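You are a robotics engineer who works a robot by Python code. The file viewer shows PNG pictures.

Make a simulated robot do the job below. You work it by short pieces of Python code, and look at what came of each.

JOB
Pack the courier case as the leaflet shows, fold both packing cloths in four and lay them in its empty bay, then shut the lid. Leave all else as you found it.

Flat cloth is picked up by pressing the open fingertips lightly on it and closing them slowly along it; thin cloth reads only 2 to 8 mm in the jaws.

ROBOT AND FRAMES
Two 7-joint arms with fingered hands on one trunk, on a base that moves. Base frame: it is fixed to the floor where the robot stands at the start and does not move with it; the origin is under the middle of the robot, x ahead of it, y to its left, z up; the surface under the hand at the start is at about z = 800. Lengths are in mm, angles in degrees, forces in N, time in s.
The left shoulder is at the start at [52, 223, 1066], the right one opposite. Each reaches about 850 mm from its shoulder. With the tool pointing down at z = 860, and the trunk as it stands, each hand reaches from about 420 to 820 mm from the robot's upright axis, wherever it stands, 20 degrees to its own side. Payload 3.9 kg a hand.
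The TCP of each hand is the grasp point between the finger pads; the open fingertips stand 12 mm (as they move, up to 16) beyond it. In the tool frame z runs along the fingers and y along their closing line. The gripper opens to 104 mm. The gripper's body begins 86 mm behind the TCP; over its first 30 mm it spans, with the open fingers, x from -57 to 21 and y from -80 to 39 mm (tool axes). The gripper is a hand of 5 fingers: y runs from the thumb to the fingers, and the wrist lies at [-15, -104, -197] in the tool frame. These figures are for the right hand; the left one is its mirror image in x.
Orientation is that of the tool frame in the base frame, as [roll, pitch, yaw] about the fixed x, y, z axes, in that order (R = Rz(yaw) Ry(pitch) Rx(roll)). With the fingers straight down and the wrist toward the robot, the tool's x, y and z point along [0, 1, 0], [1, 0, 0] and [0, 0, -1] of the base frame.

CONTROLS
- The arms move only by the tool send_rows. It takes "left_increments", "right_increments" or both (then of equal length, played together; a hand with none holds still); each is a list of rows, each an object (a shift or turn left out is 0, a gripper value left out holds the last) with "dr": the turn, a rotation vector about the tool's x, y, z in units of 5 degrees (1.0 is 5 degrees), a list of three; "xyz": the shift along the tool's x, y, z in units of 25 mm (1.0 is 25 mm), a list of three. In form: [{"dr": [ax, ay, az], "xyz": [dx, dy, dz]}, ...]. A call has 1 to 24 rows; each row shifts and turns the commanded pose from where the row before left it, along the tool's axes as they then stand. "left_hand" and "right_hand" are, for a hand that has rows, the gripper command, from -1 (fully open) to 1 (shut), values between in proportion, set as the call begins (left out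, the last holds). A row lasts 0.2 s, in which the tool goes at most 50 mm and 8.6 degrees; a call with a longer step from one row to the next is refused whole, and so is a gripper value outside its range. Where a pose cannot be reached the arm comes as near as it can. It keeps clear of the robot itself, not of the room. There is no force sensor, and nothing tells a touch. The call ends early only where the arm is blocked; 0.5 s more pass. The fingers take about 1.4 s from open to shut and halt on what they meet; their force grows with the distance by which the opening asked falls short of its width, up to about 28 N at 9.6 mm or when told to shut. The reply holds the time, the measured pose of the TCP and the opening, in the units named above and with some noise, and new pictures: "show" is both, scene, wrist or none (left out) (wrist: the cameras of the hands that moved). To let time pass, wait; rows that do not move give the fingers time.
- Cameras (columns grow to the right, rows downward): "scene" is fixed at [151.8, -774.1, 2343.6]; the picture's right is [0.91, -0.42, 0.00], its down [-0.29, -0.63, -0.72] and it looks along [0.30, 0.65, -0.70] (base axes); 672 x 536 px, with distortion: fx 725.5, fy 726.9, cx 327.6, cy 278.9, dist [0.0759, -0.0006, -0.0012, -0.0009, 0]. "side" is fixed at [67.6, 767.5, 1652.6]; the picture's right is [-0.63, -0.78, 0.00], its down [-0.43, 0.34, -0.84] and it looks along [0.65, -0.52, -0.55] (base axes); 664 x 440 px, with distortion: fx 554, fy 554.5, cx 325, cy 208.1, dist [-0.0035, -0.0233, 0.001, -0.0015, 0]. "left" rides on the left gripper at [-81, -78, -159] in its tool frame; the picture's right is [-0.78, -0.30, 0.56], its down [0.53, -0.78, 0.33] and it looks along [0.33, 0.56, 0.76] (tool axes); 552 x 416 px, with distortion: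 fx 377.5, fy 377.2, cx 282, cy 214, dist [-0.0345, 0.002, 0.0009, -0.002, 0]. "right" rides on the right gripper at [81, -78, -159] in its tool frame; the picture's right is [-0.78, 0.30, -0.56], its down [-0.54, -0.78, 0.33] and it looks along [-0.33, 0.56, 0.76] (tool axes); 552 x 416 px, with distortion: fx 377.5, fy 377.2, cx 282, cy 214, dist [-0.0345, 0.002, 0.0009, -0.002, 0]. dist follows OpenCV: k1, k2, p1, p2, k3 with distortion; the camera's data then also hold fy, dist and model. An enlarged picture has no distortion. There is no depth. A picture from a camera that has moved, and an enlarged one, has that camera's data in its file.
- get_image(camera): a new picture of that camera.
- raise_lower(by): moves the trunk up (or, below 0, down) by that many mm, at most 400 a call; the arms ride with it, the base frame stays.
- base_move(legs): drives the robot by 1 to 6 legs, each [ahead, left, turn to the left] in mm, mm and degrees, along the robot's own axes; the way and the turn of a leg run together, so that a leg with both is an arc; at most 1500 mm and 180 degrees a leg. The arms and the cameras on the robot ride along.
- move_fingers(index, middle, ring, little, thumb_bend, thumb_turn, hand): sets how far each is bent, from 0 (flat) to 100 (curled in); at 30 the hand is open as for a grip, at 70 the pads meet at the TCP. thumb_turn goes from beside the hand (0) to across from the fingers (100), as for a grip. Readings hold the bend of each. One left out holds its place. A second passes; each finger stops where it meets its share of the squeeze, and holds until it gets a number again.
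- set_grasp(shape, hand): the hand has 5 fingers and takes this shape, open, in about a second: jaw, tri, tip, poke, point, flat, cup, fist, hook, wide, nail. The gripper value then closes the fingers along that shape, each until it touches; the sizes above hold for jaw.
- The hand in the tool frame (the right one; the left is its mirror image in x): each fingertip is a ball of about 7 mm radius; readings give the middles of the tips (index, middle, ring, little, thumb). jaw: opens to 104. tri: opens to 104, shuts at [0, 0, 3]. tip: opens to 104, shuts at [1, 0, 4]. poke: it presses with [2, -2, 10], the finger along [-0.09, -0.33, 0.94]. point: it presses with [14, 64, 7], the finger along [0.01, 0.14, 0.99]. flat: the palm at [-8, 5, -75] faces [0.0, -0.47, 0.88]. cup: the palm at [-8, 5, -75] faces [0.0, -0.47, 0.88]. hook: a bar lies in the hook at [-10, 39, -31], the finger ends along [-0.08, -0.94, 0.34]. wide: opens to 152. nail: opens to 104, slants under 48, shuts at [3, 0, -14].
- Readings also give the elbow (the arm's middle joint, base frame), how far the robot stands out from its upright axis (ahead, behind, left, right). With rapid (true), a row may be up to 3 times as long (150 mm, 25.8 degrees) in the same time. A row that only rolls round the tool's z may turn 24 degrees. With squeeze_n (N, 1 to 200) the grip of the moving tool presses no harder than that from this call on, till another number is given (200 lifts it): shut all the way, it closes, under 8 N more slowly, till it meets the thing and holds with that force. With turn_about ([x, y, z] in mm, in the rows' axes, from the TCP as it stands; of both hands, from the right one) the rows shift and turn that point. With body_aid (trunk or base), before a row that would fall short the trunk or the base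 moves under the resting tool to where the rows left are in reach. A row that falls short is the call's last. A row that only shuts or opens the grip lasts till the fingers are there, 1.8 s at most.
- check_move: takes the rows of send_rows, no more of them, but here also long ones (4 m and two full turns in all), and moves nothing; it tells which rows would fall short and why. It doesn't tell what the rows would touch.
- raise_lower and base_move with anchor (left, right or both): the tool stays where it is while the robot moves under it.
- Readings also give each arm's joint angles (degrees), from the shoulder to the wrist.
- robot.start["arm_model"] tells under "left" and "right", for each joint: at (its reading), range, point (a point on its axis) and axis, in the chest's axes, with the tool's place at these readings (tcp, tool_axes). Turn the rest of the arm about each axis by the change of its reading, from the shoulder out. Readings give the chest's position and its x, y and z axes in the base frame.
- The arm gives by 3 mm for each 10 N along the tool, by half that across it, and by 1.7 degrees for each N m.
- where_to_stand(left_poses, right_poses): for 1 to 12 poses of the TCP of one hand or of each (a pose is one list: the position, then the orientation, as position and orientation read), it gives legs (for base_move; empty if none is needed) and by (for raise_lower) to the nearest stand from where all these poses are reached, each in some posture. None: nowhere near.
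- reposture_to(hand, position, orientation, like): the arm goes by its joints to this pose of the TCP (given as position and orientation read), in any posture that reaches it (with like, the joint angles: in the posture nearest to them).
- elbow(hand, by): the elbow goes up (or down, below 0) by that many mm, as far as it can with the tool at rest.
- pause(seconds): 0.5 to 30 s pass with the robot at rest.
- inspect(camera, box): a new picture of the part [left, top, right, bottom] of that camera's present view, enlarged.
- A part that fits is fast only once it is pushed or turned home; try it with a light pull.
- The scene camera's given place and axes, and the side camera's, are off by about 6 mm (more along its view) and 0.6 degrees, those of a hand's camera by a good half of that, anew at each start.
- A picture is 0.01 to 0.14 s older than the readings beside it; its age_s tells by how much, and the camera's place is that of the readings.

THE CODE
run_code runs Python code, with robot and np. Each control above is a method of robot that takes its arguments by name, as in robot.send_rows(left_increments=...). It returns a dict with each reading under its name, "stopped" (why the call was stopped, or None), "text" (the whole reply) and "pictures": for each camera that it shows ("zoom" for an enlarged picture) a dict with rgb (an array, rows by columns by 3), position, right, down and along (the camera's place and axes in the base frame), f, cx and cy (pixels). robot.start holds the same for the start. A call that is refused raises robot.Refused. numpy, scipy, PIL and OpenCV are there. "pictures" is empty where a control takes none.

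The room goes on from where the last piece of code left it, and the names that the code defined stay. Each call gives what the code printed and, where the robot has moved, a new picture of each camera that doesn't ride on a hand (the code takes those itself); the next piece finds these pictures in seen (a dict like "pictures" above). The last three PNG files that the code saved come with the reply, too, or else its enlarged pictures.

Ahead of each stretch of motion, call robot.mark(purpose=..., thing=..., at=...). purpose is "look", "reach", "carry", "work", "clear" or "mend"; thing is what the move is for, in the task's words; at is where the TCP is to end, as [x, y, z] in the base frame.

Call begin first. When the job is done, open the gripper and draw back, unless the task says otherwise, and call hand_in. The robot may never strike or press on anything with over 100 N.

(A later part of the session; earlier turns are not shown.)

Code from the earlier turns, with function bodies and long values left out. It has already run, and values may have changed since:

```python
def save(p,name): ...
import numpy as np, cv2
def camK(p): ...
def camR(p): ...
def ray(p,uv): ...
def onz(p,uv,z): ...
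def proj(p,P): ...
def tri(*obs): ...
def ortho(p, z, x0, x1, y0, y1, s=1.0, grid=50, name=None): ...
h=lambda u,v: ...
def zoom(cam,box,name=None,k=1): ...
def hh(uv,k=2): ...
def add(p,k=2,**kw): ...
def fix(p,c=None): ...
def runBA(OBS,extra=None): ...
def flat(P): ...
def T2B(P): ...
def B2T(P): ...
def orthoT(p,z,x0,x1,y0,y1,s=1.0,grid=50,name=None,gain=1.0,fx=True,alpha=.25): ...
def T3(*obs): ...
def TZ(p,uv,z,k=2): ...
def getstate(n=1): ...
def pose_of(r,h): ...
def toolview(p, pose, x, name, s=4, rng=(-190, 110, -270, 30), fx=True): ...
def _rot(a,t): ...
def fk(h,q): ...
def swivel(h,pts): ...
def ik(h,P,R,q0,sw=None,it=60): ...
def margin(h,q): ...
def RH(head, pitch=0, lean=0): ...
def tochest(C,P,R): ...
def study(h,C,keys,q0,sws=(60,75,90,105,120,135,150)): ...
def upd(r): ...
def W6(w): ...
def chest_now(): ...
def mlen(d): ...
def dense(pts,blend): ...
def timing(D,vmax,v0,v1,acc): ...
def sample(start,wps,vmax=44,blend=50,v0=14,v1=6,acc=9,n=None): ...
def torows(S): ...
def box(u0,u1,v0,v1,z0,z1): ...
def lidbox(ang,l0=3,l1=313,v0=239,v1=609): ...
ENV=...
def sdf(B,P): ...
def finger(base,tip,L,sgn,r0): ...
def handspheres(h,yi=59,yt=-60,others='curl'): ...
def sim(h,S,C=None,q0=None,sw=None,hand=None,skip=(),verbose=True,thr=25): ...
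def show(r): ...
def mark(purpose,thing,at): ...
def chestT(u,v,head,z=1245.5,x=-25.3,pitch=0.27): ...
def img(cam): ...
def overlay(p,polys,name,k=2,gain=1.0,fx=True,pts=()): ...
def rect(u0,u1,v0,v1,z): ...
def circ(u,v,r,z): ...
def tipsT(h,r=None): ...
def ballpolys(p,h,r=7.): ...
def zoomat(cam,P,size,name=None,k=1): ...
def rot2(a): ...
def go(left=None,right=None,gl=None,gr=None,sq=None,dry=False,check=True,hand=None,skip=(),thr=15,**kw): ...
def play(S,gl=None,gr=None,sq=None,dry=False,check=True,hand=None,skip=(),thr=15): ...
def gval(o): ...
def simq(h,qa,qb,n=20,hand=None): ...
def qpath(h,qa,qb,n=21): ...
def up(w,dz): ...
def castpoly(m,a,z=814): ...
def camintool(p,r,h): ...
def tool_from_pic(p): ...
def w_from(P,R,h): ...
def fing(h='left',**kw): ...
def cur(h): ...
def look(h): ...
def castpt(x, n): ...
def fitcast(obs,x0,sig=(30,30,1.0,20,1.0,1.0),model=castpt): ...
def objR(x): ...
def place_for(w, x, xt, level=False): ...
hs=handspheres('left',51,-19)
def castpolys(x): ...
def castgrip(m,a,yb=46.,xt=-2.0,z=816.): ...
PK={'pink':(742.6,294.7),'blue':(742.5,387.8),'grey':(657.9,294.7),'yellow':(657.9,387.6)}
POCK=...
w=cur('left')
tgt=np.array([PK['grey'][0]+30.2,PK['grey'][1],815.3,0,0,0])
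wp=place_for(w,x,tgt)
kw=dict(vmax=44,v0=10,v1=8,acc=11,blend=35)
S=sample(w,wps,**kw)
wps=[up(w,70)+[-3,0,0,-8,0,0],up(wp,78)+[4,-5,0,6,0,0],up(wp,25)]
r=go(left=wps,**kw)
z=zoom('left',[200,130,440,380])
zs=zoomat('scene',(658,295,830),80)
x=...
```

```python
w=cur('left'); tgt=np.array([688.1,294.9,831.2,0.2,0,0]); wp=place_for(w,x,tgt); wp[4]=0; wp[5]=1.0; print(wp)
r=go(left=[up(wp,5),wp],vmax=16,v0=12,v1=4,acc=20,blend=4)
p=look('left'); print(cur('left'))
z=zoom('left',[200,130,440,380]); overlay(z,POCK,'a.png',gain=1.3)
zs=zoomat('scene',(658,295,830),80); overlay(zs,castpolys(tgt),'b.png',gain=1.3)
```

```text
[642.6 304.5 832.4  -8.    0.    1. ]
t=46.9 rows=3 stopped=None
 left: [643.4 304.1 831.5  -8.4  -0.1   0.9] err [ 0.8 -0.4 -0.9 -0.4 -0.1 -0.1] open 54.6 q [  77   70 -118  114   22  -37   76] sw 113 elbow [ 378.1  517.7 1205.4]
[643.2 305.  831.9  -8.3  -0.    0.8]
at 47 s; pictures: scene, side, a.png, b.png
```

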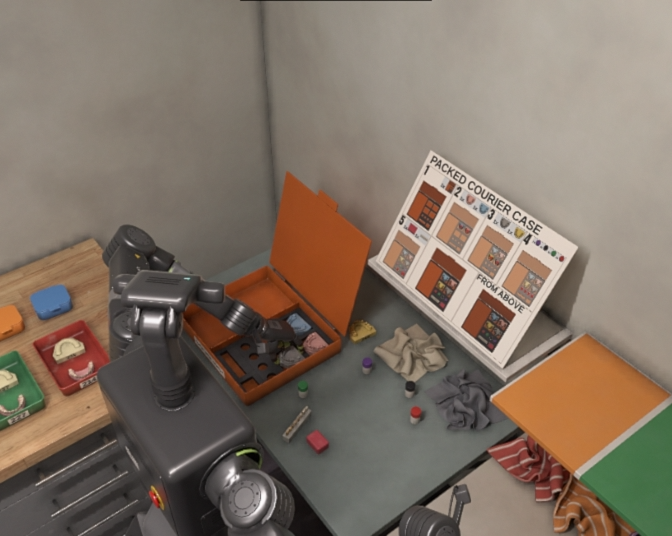

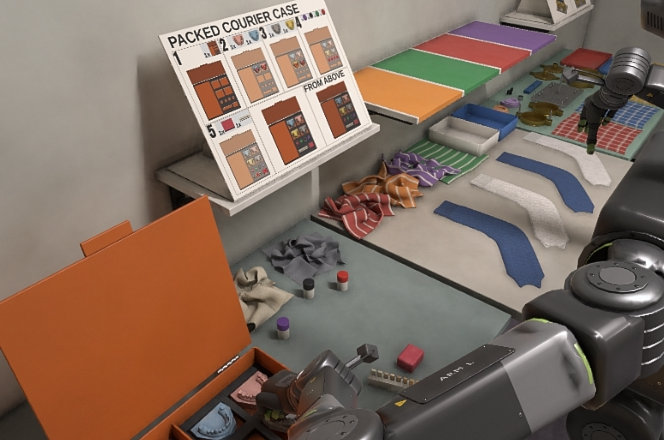

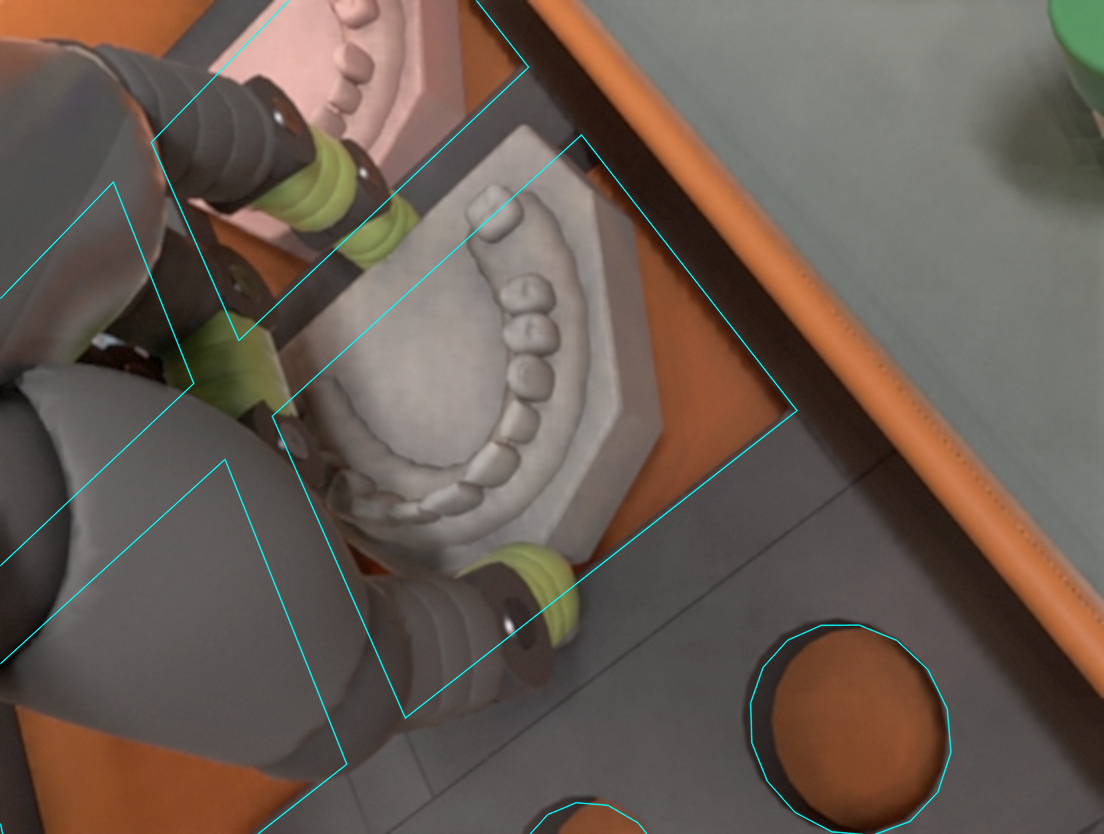

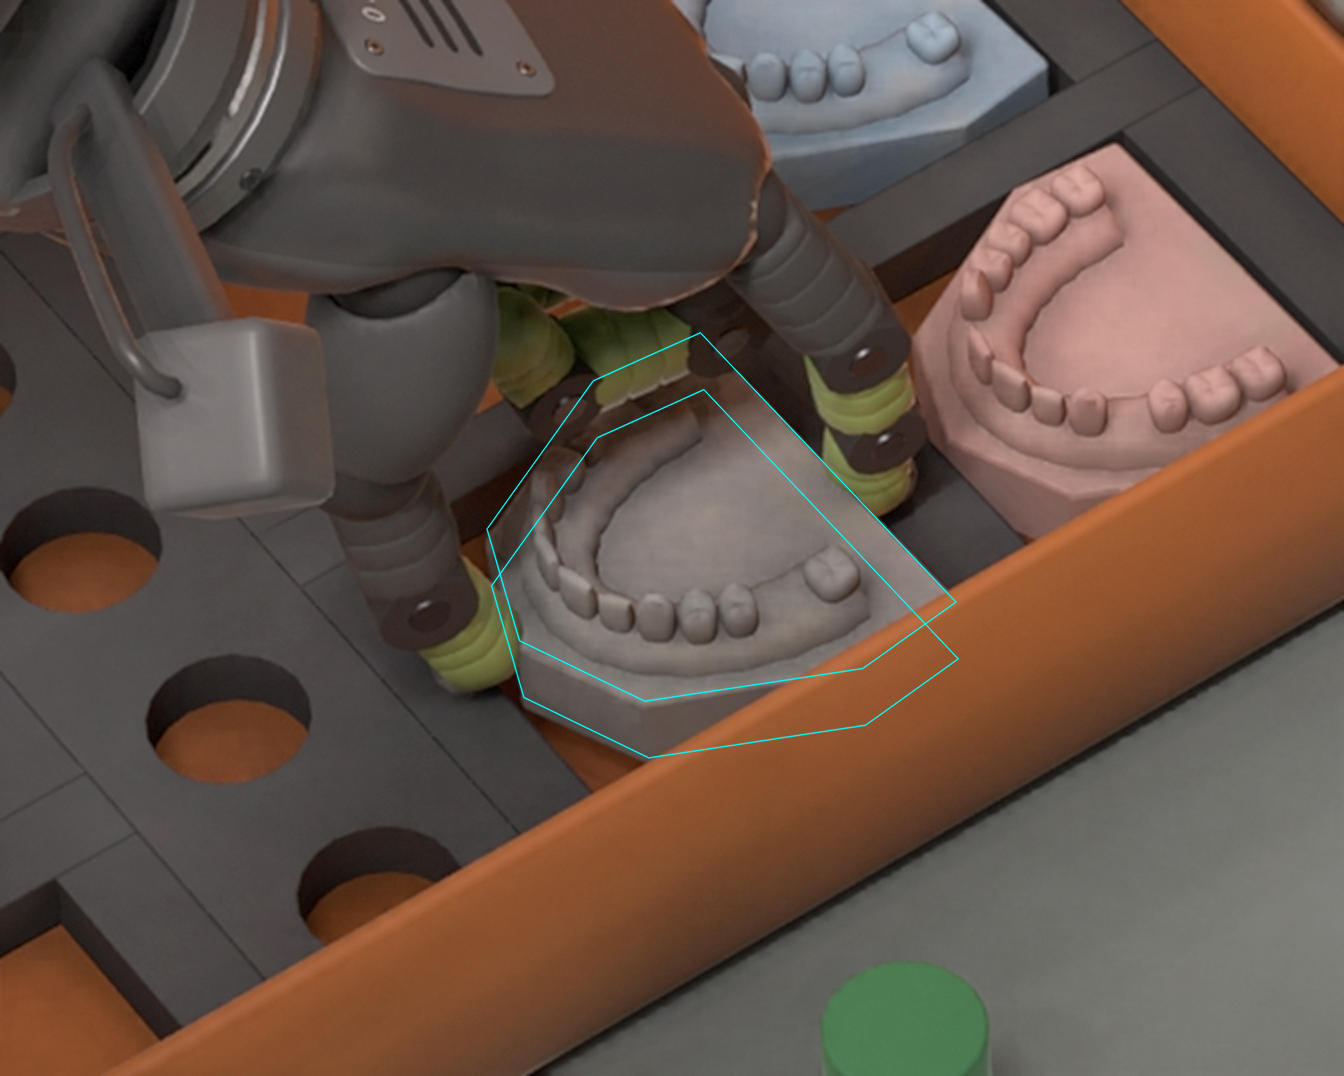

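```python
ym=np.array([878.05,238.25]); ya=-95.4
yc=np.r_[ym+14*np.array([np.cos(np.radians(ya+180)),np.sin(np.radians(ya+180))]),811.8]
def tcp_for(pt,off,o): return np.r_[np.array(pt)-RH(*o)@np.array(off,float),o]
qy=np.array([62,16,-82,42,22,-52,37.])
for yt,yi in ((-60,38),(-50,48)):
  for lean in (30,36,42):
    g=tcp_for(yc,[-5,(yt+yi)/2,3.5],(ya+90,0,lean)); zt=RH(*g[3:])[:,2]
    S=np.array([g-np.r_[zt,0,0,0]*d for d in (0,20,40,70)])
    print(yt,lean,g,end=' '); sim('left',S,q0=qy,sw=80,hand=handspheres('left',yi,yt),thr=30,skip=('table',))
```

```text
-60 30 [890.6 253.7 817.3  -5.4   0.   30. ] left n=3 margin(44, 'j2', 0) fails[] q_end [ 66  22 -82  62  24 -67  39] {'lid/palm': (-5.7, 0), 'lid/wrist': (6.8, 0), 'lid/thumb': (12.1, 3), 'cback/thumb': (24.8, 2), 'cright/thumb': (24.8, 2)}
-60 36 [890.5 253.1 817.6  -5.4   0.   36. ] left n=3 margin(42, 'j2', 0) fails[] q_end [ 66  19 -83  60  19 -70  40] {'lid/palm': (7.4, 0), 'lid/wrist': (20.6, 0), 'lid/thumb': (15.5, 2), 'cback/thumb': (24.5, 2), 'cright/thumb': (24.5, 2)}
-60 42 [890.4 252.5 817.7  -5.4   0.   42. ] left n=3 margin(38, 'j2', 2) fails[] q_end [ 65  15 -85  56  14 -73  39] {'lid/palm': (20.2, 0), 'lid/thumb': (17.0, 2), 'cback/thumb': (24.5, 2), 'cright/thumb': (24.5, 2)}
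-50 30 [880.6 254.7 817.3  -5.4   0.   30. ] left n=3 margin(46, 'j2', 0) fails[] q_end [ 66  24 -82  66  23 -68  41] {'lid/palm': (-7.5, 0), 'lid/wrist': (10.9, 0), 'lid/thumb': (8.1, 2), 'cback/thumb': (21.4, 1), 'cright/thumb': (21.4, 1), 'foam/thumb': (29.5, 0)}
-50 36 [880.6 254.1 817.6  -5.4   0.   36. ] left n=3 margin(43, 'j6', 3) fails[] q_end [ 65  20 -83  64  19 -72  41] {'lid/palm': (6.0, 0), 'lid/wrist': (23.5, 0), 'lid/thumb': (11.4, 2), 'cback/thumb': (21.0, 1), 'cright/thumb': (21.0, 1), 'foam/thumb': (29.1, 0)}
-50 42 [880.5 253.5 817.7  -5.4   0.   42. ] left n=3 margin(40, 'j2', 2) fails[] q_end [ 64  17 -85  60  14 -75  40] {'lid/palm': (16.4, 0), 'lid/thumb': (14.6, 1), 'cback/thumb': (20.9, 1), 'cright/thumb': (20.9, 1), 'foam/thumb': (28.6, 0)}
at 47 s; pictures: none, as the robot has not moved
```

```python
mark('clear','grey cast',up(cur('left'),70))
r=fing(index=35,thumb_bend=30,thumb_turn=96)
p=look('left'); print(cur('left'))
z=zoom('left',[200,130,440,380]); overlay(z,POCK+castpolys([688.2,294.9,819.5,0,0,0])[:1],'a.png',gain=1.3)
zs=zoomat('scene',(658,295,830),80); overlay(zs,castpolys([688.2,294.9,819.5,0,0,0])[:1],'b.png',gain=1.3)
```

```text
t 48.0 stopped None index [-6.4 51.9  3.8] middle [  8.7  -3.2 -46.9] thumb [ -6.9 -57.8   1.9] bend [35.0, 93.0, 95.0, 96.0, 35.0, 94.0] open 94.4 pose [643.2 305.1 832.1  -8.3   0.1   0.8]
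[643.1 305.1 832.1  -8.3   0.    0.8]
at 48 s; pictures: scene, side, a.png, b.png
```

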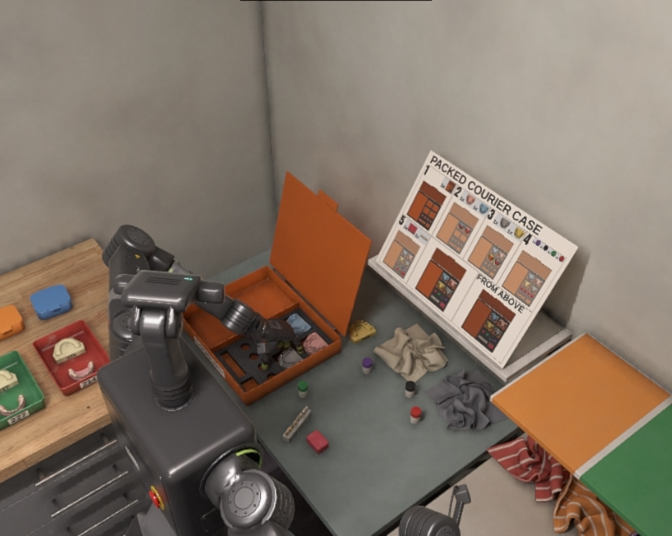

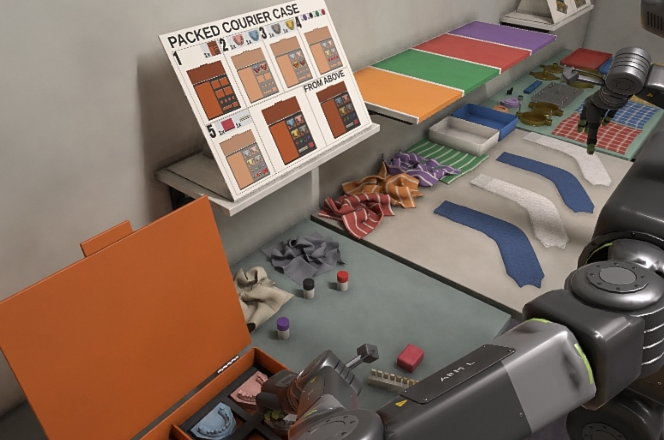

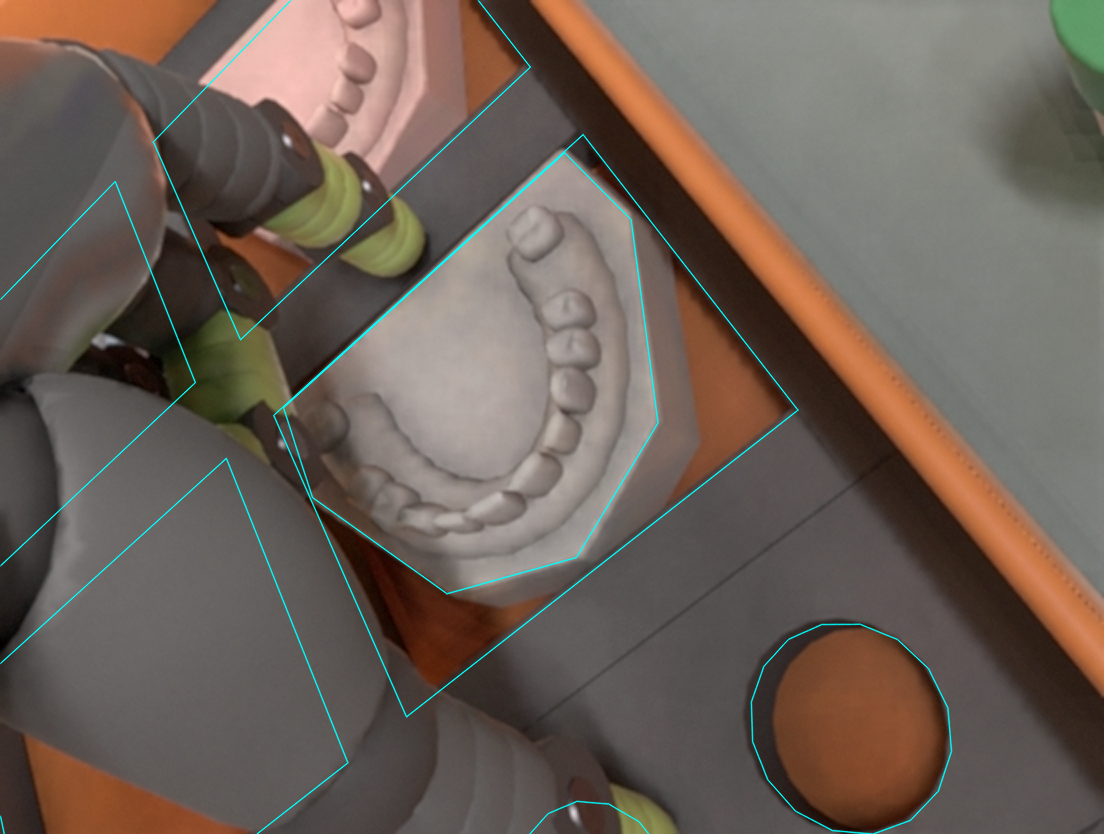

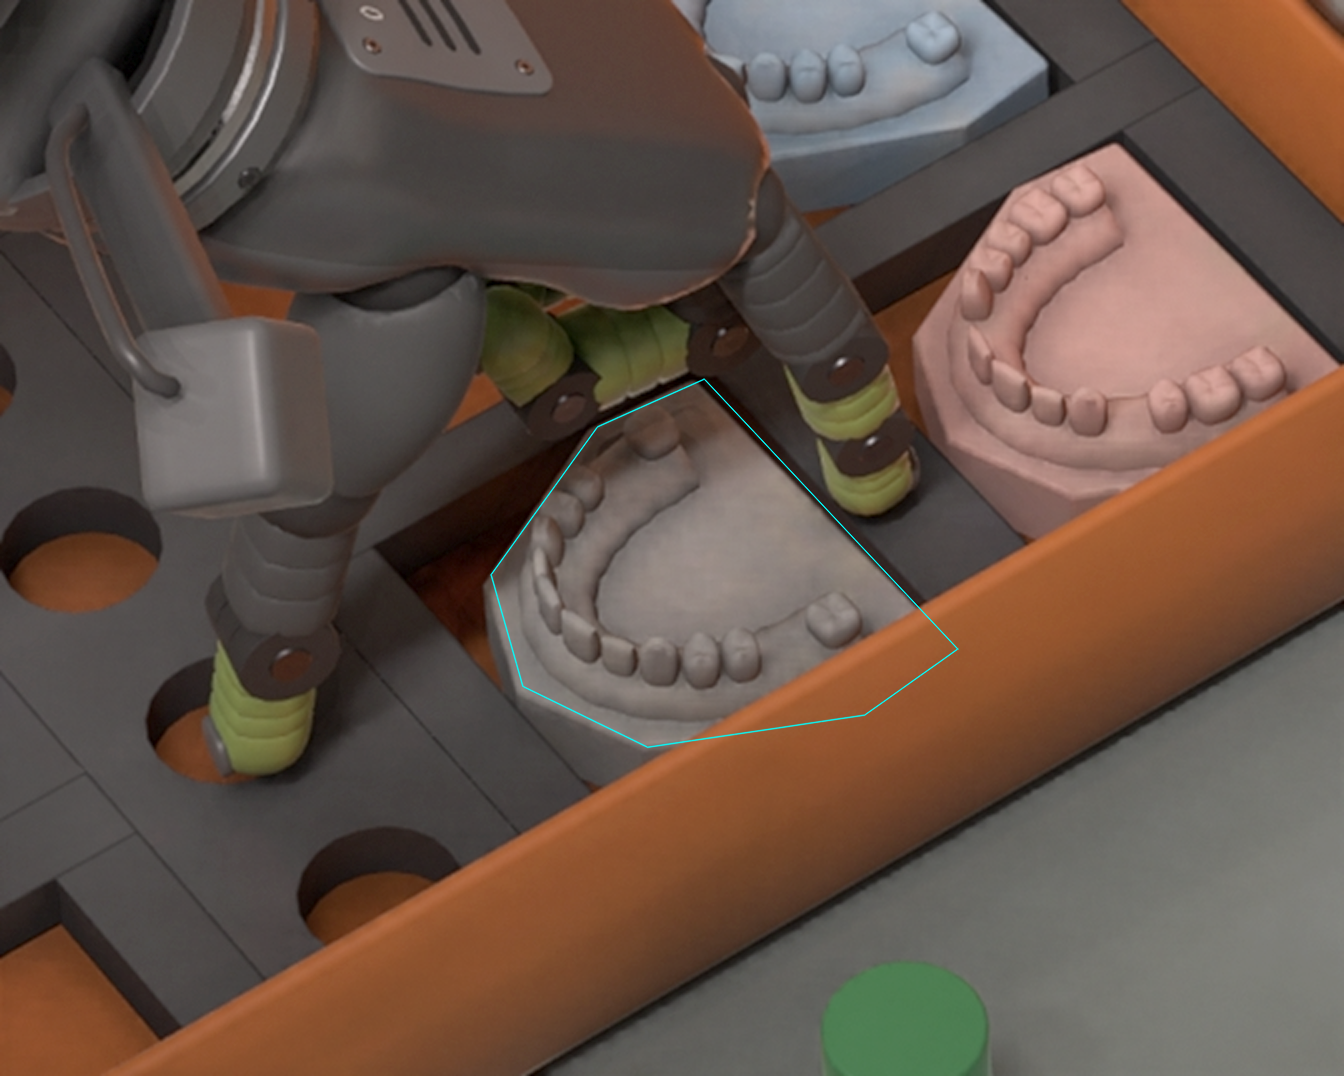

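```python
VIAL={'purple':(809.4,148.0),'black':(849.9,20.7),'green':(627.5,187.3),'red':(806.9,-48.9)}
for n,(a,b) in VIAL.items(): ENV['v'+n]=box(a-12.5,a+12.5,b-12.5,b+12.5,800,843)
ENV['beigecloth']=box(858,1030,20,200,800,840); ENV['greycloth']=box(858,1050,-190,10,800,840)
ENV['table']=box(466,1066,-217,720,760,801); ENV['foam']=box(495,793,241,440,800,817.4)
gy=tcp_for(yc,[-6.5,-10.5,3.0],(ya+90,0,43)); zt=np.r_[RH(*gy[3:])[:,2],0,0,0]; print(gy,zt)
w=cur('left')
wps=[up(w,65),np.array([730,170,905,-6,0,25.]),gy-zt*125+[-25,0,-10,0,0,0],gy-zt*45]
kw=dict(vmax=44,v0=18,v1=8,acc=10,blend=45)
S=sample(w,wps,**kw)
for sw in (55,80,110): sim('left',np.vstack([S,gy]),sw=[113,sw],hand=handspheres('left',52,-60),thr=22,skip=('table','foam'))
go(left=wps+[gy],dry=True,thr=0,**kw)
```

```text
[890.1 253.9 818.4  -5.4   0.   43. ] [ 0.1  0.7 -0.7  0.   0.   0. ]
left n=13 margin(23, 'j4', 3) fails[] q_end [ 51  12 -58  48  -8 -63  28] {'beigecloth/index': (5.9, 13), 'lid/thumb': (14.9, 11), 'lid/palm': (20.8, 13), 'beigecloth/palm': (15.8, 13), 'beigecloth/thumb': (17.2, 13)}
left n=13 margin(23, 'j4', 3) fails[] q_end [ 60  15 -83  48  10 -63  40] {'beigecloth/index': (5.9, 13), 'lid/thumb': (14.9, 11), 'lid/palm': (20.8, 13), 'beigecloth/palm': (15.8, 13), 'beigecloth/thumb': (17.2, 13)}
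left n=13 margin(18, 'j3', 2) fails[] q_end [  72   14 -114   48   31  -59   53] {'beigecloth/index': (5.9, 13), 'lid/thumb': (14.9, 11), 'lid/palm': (20.8, 13), 'beigecloth/palm': (15.8, 13), 'beigecloth/thumb': (17.2, 13)}
left n=13 margin(18, 'j3', 2) fails[] q_end [  73   13 -117   48   32  -58   54] {}
every row is in reach
left fingertips at the last pose, as now bent (base frame): [[870.0, 438.0, 810.0], [818.0, 408.0, 857.0], [813.0, 413.0, 874.0], [812.0, 417.0, 888.0], [762.0, 423.0, 811.0]]
at 48 s; pictures: scene, side
```

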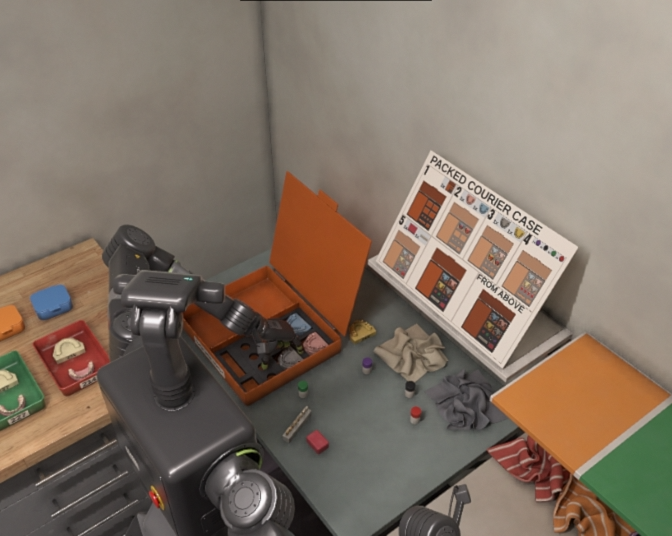

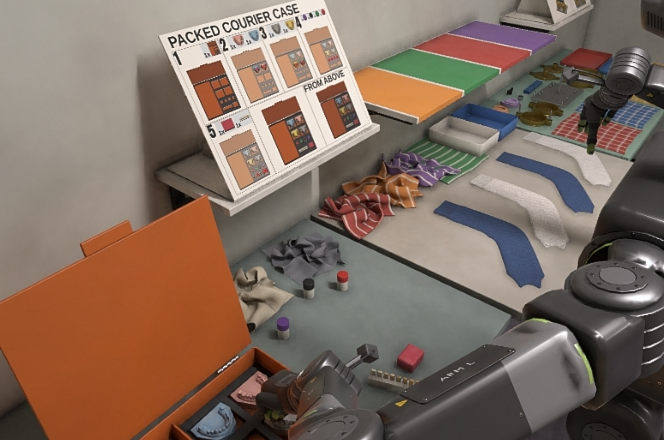

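```python
mark('reach','yellow cast',gy)
kw=dict(vmax=38,v0=16,v1=7,acc=8,blend=40)
r=go(left=wps,**kw)
p=look('left'); print(cur('left'),r['left_fingertips'][0],r['left_fingertips'][4])
overlay(p,castpolys([ym[0],ym[1],815.4,ya,0,0])+ballpolys(p,'left',6.5),'a.png',gain=1.4)
zs=zoomat('scene',(860,220,860),130); overlay(zs,[],'b.png',gain=1.3)
```

```text
t=51.8 rows=13 stopped=None
 left: [887.2 223.5 850.5  -5.3  -0.3  43.3] err [-0.   0.2 -0.8  0.1 -0.3  0.3] open 97.9 q [  77   12 -117   54   35  -64   54] sw 112 elbow [ 566.6  268.1 1165.7]
[887.1 224.7 850.2  -5.2  -0.2  43.3] [-6.4, 51.9, 3.8] [-7.1, -61.2, 1.3]
at 52 s; pictures: scene, side, a.png, b.png
```

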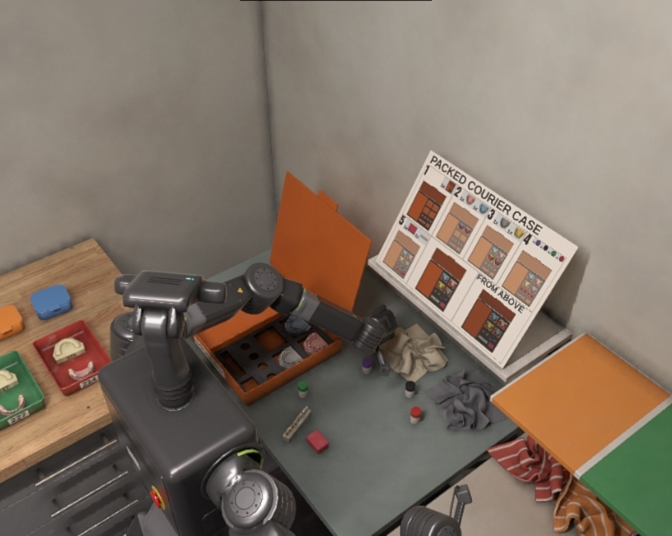

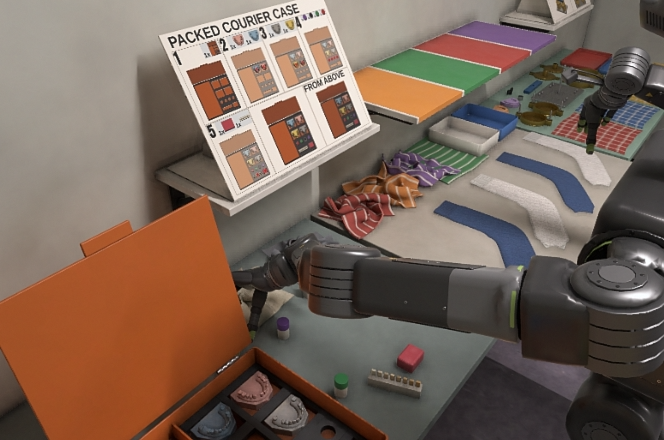

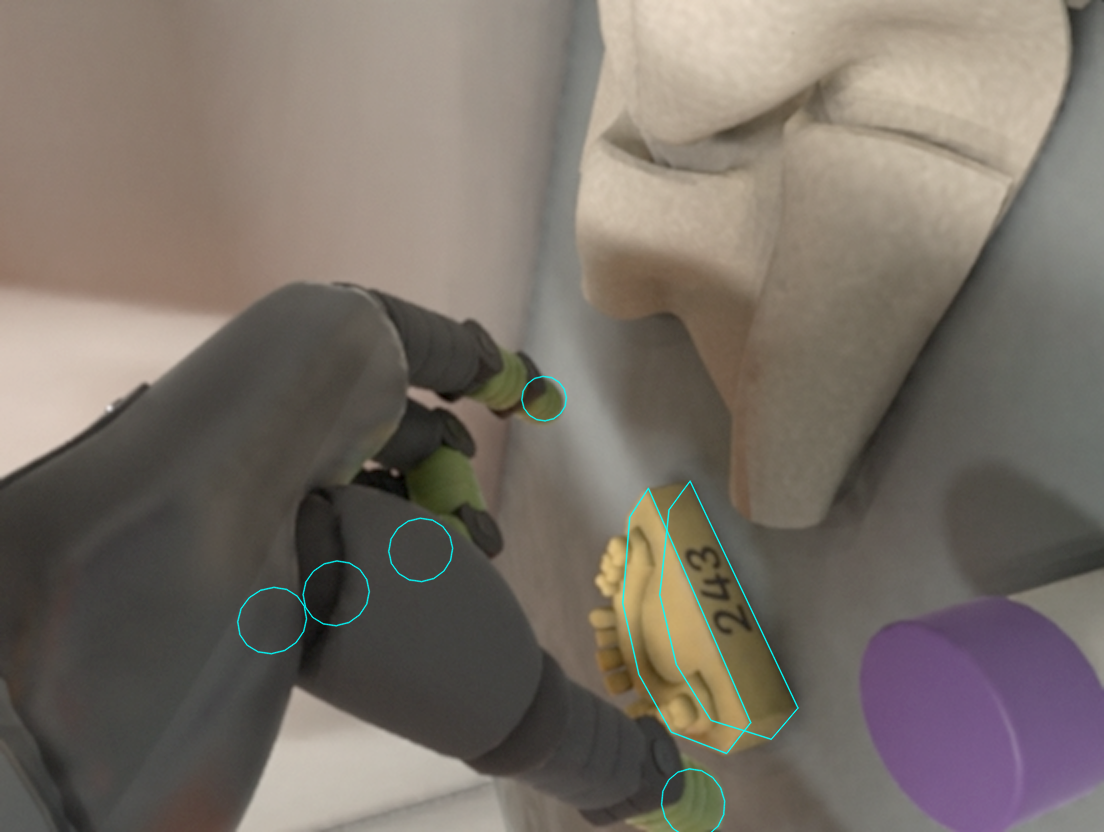

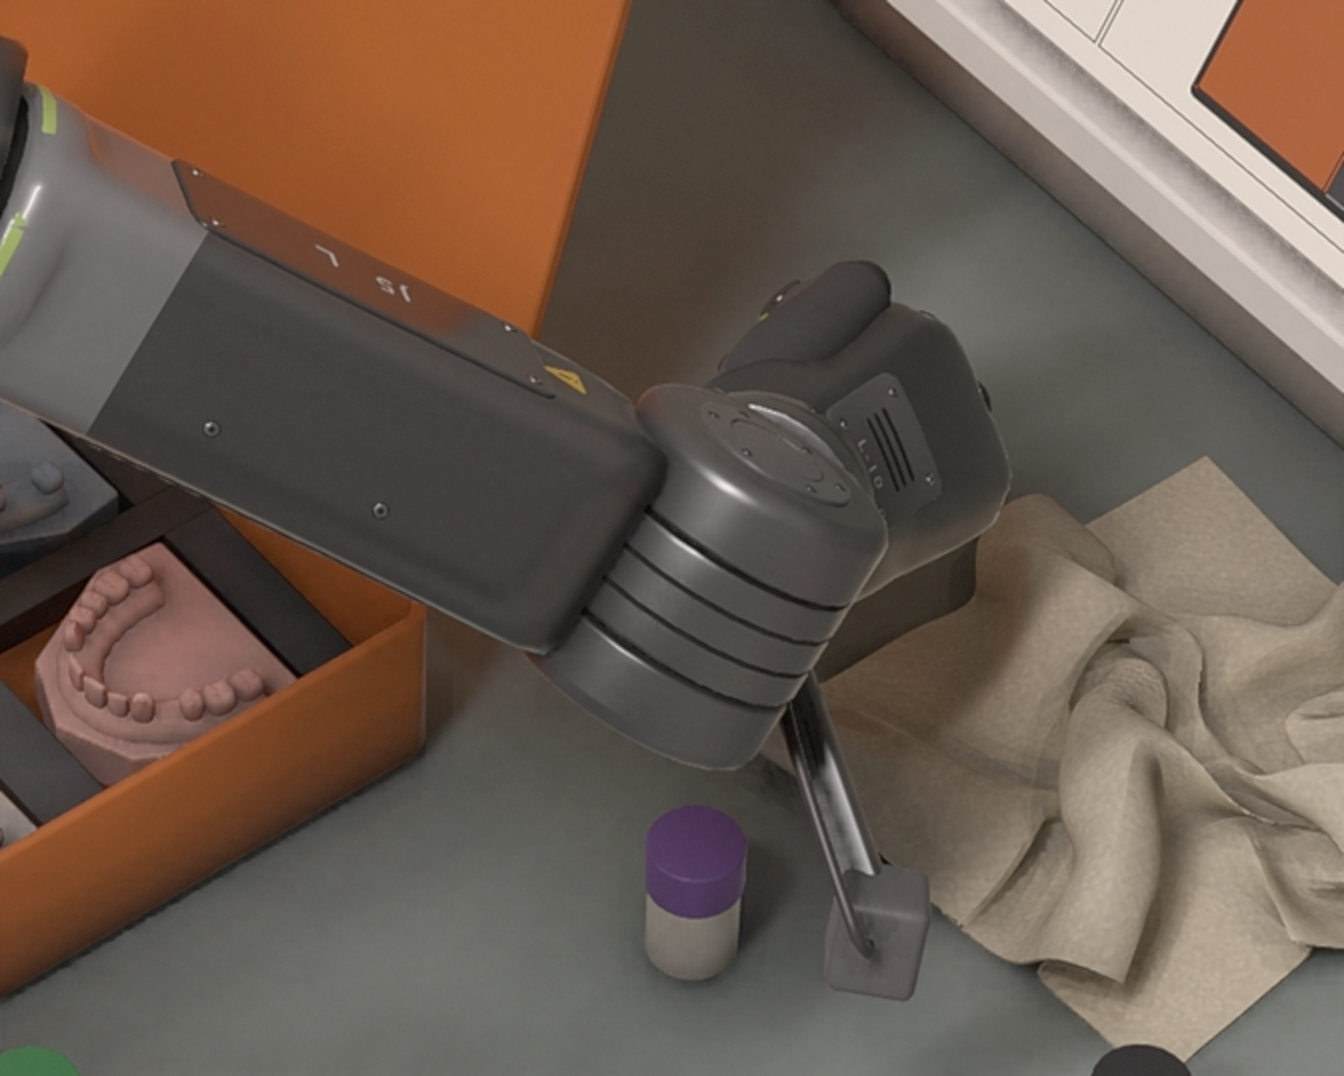

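```python
gy=tcp_for(yc+[0,1,0],[-6.6,-12,2.8],(ya+90,0,43))
r=go(left=[gy-zt*22,gy],vmax=15,v0=10,v1=5)
p=look('left'); print(cur('left'),tipsT('left')[[0,4]])
r=fing(index=64,thumb_bend=36)
p=look('left'); print(cur('left'),tipsT('left')[[0,4]])
overlay(p,castpolys([ym[0],ym[1],815.4,ya,0,0])+ballpolys(p,'left',6.5),'a.png',gain=1.4)
```

```text
t=52.9 rows=4 stopped=None
 left: [892.  254.8 817.2  -5.6  -0.1  43.3] err [ 0.4 -0.1 -1.1 -0.2 -0.1  0.3] open 97.9 q [  74   13 -120   48   34  -58   55] sw 115 elbow [ 562.6  272.  1144.3]
[891.7 256.1 817.1  -5.5   0.1  43.2] [[943.4 247.8 810. ]
 [830.6 256.5 811.5]]
t 54.2 stopped None index [-6.4 31.4  6.4] middle [  8.7  -3.2 -46.9] thumb [ -7.8 -58.    1.6] bend [49.0, 93.0, 95.0, 96.0, 33.0, 94.0] open 73.4 pose [892.  254.6 817.5  -5.6  -0.1  43.3]
[891.7 255.9 817.4  -5.5   0.1  43.2] [[923.2 251.3 808.4]
 [833.8 255.6 811.1]]
at 54 s; pictures: scene, side, a.png
```

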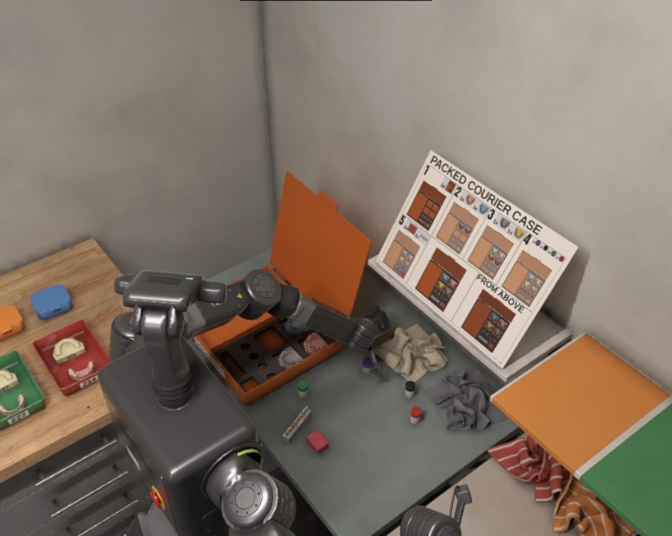

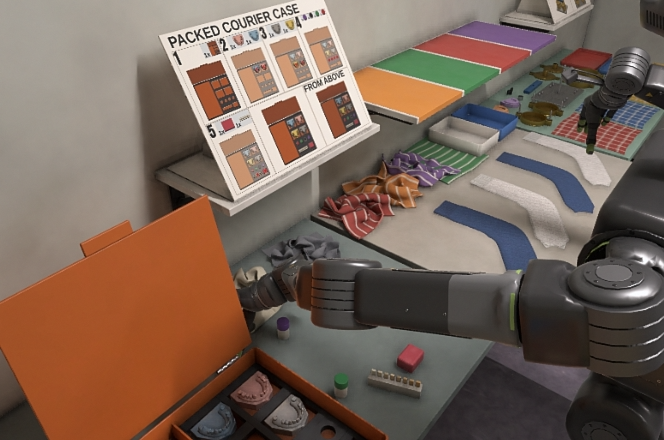

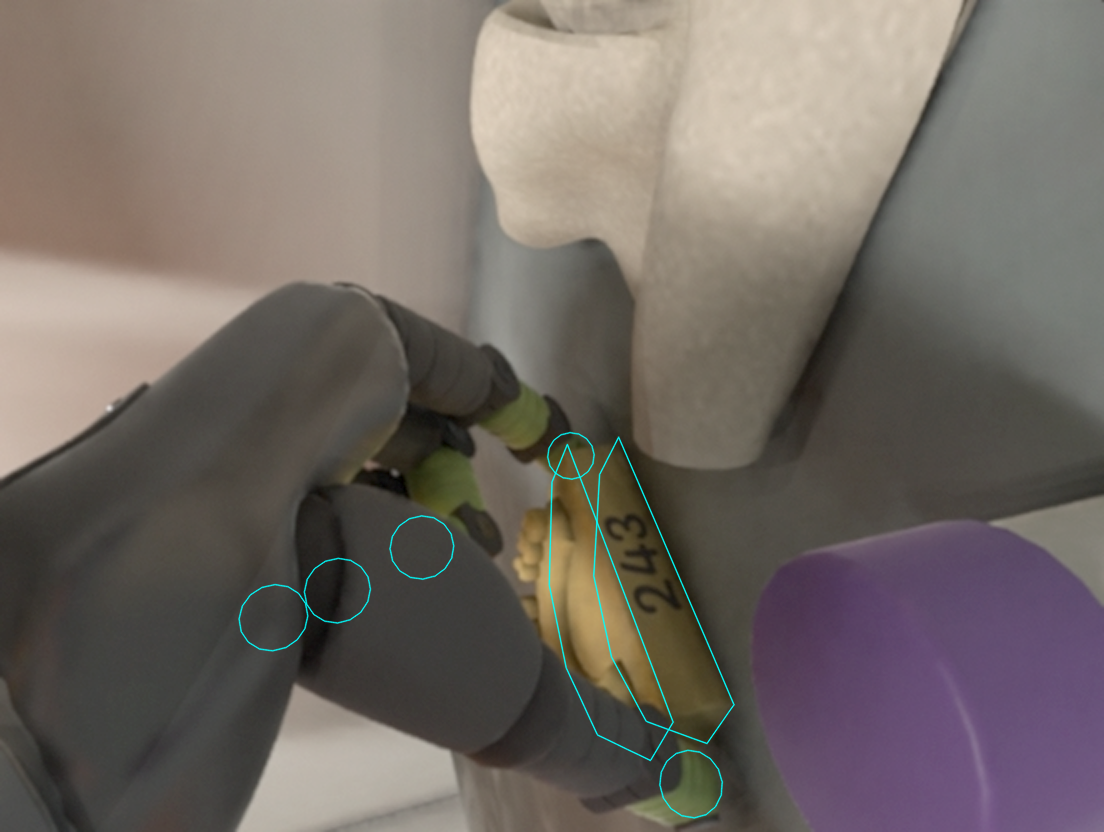

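```python
w=cur('left'); wd=np.array([730,75,w[2]+0.8,25,0,43.2])
wps=[w-zt*110+[0,0,8,0,0,0],np.array([745,90,897,20,0,43.2]),up(wd,30),wd]
kw=dict(vmax=34,v0=7,v1=5,acc=7,blend=40)
S=sample(w,wps,**kw); sim('left',S,hand=handspheres('left',31,-58),thr=18,skip=('table','foam'))
mark('carry','yellow cast',wd)
r=go(left=wps,**kw)
p=look('left'); print(cur('left'),r['left_fingertips'][0],r['left_fingertips'][4])
overlay(p,[],'a.png',gain=1.4)
zd=zoomat('side',(720,85,820),130); overlay(zd,[],'b.png',gain=1.3)
```

```text
left n=14 margin(11, 'j2', 14) fails[] q_end [  74  -12 -127   49   61  -95   84] {'beigecloth/palm': (14.6, 0), 'beigecloth/index': (6.4, 0), 'beigecloth/thumb': (16.8, 0), 'lid/thumb': (17.1, 3)}
t=57.4 rows=14 stopped=None
 left: [731.1  72.7 820.2  24.7  -0.1  43.3] err [ 1.1 -2.3  2.  -0.3 -0.1  0.1] open 71.4 q [  62   -7  -98   49   30 -105   73] sw 82 elbow [ 537.8  155.6 1087.6]
[730.6  72.6 821.2  24.7   0.   43.3] [-6.5, 33.2, 6.6] [-9.1, -53.3, 3.3]
at 57 s; pictures: scene, side, a.png, b.png
```

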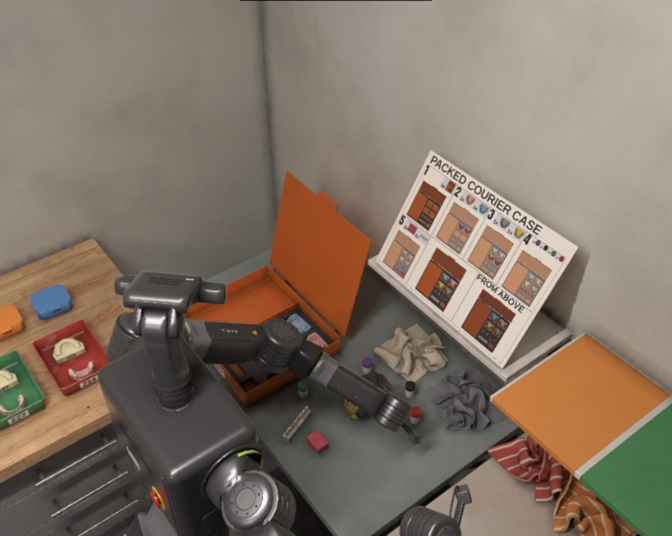

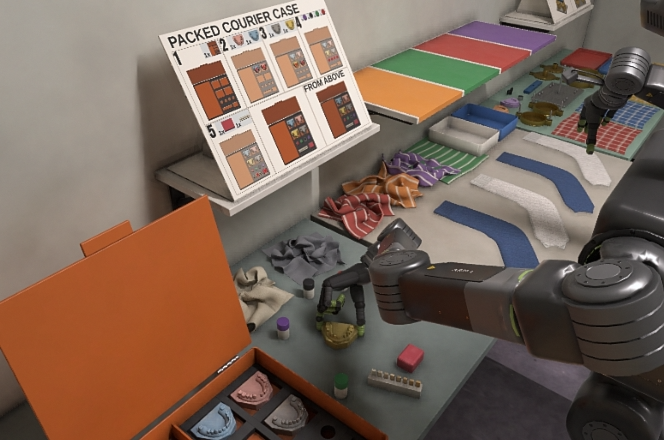

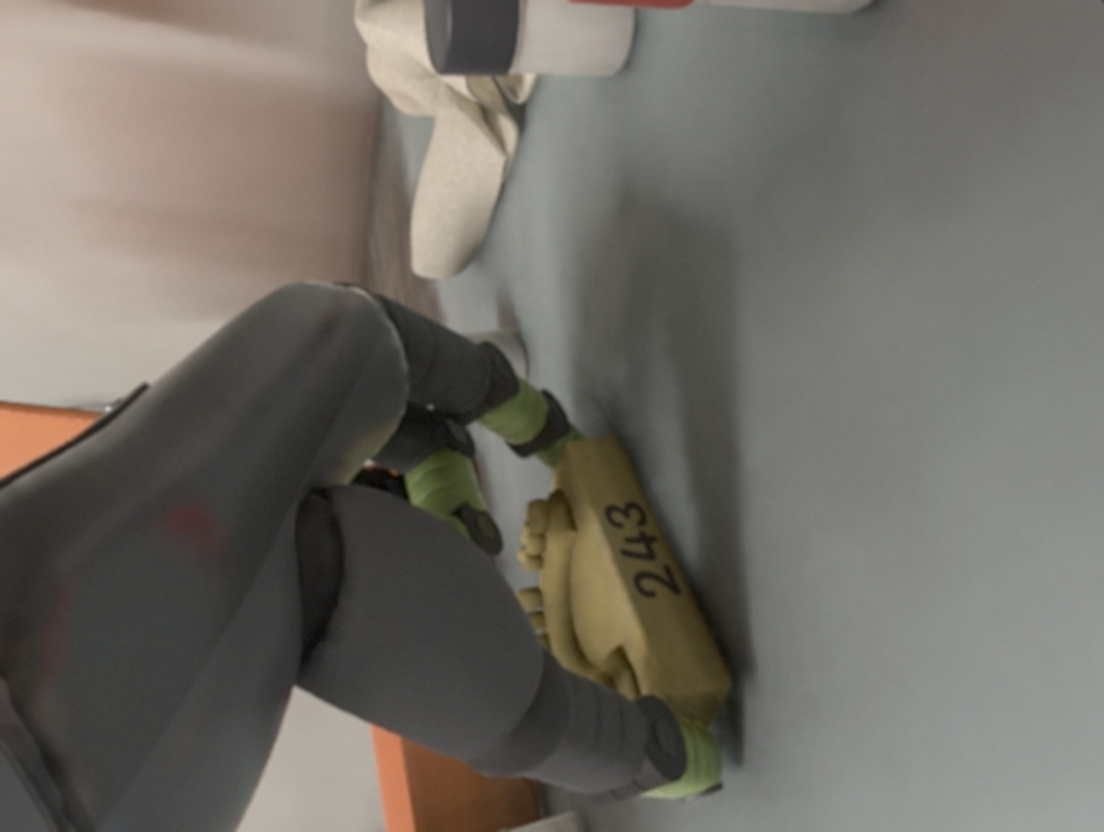

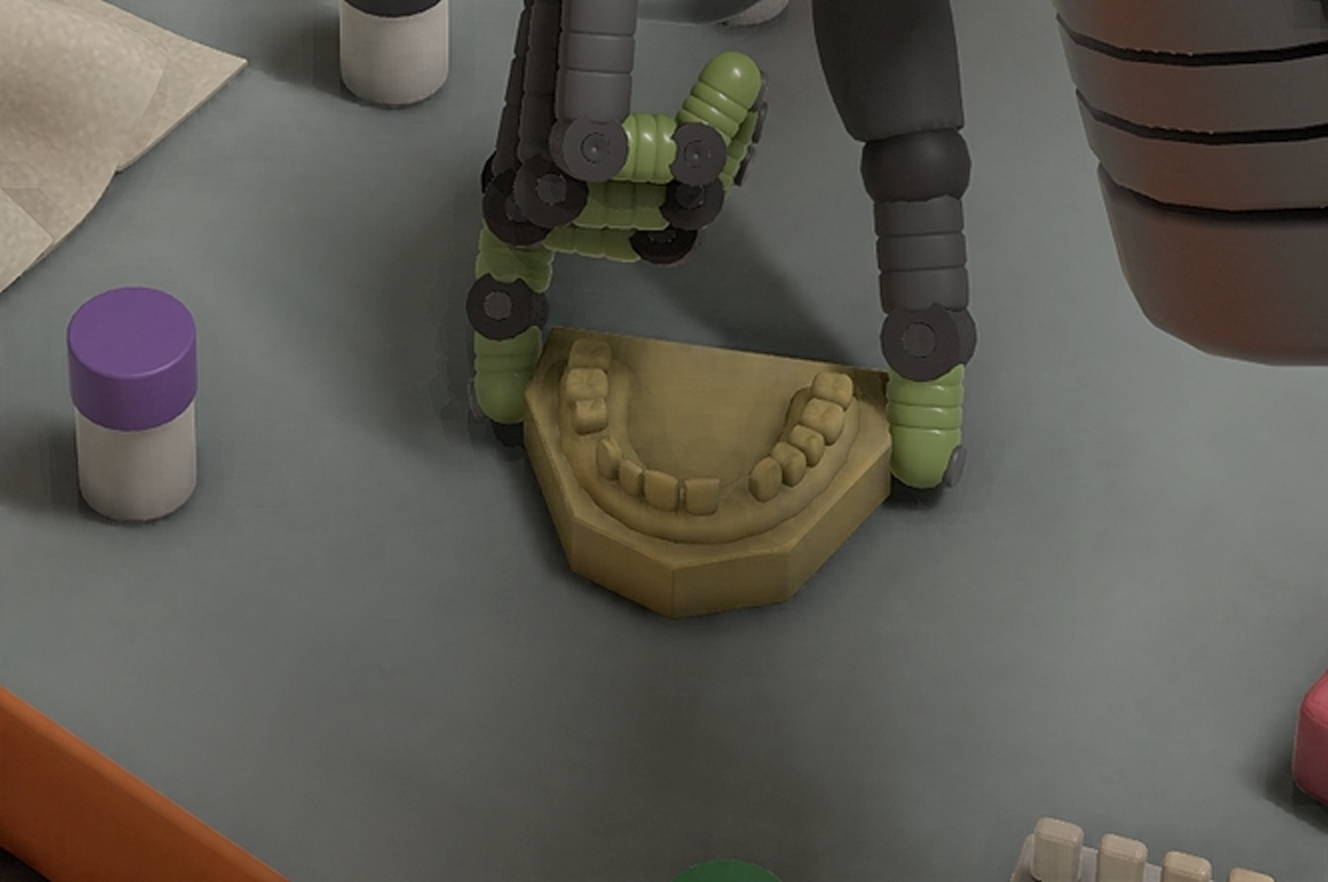

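```python
mark('clear','yellow cast',up(cur('left'),45))
r=fing(index=35,thumb_bend=31)
p=look('left'); print(cur('left'))
zd=zoomat('side',(720,85,820),110,'a.png',2)
zs=zoomat('scene',(720,85,820),70,'b.png',2)
```

```text
t 58.7 stopped None index [-5.7 55.4  4.2] middle [  8.7  -3.2 -46.9] thumb [ -6.2 -59.1   1.8] bend [32.0, 93.0, 95.0, 96.0, 31.0, 94.0] open 99.1 pose [730.2  72.4 819.3  24.7   0.   43.2]
[730.3  72.9 820.6  24.7   0.1  43.2]
at 59 s; pictures: scene, side, a.png, b.png
```

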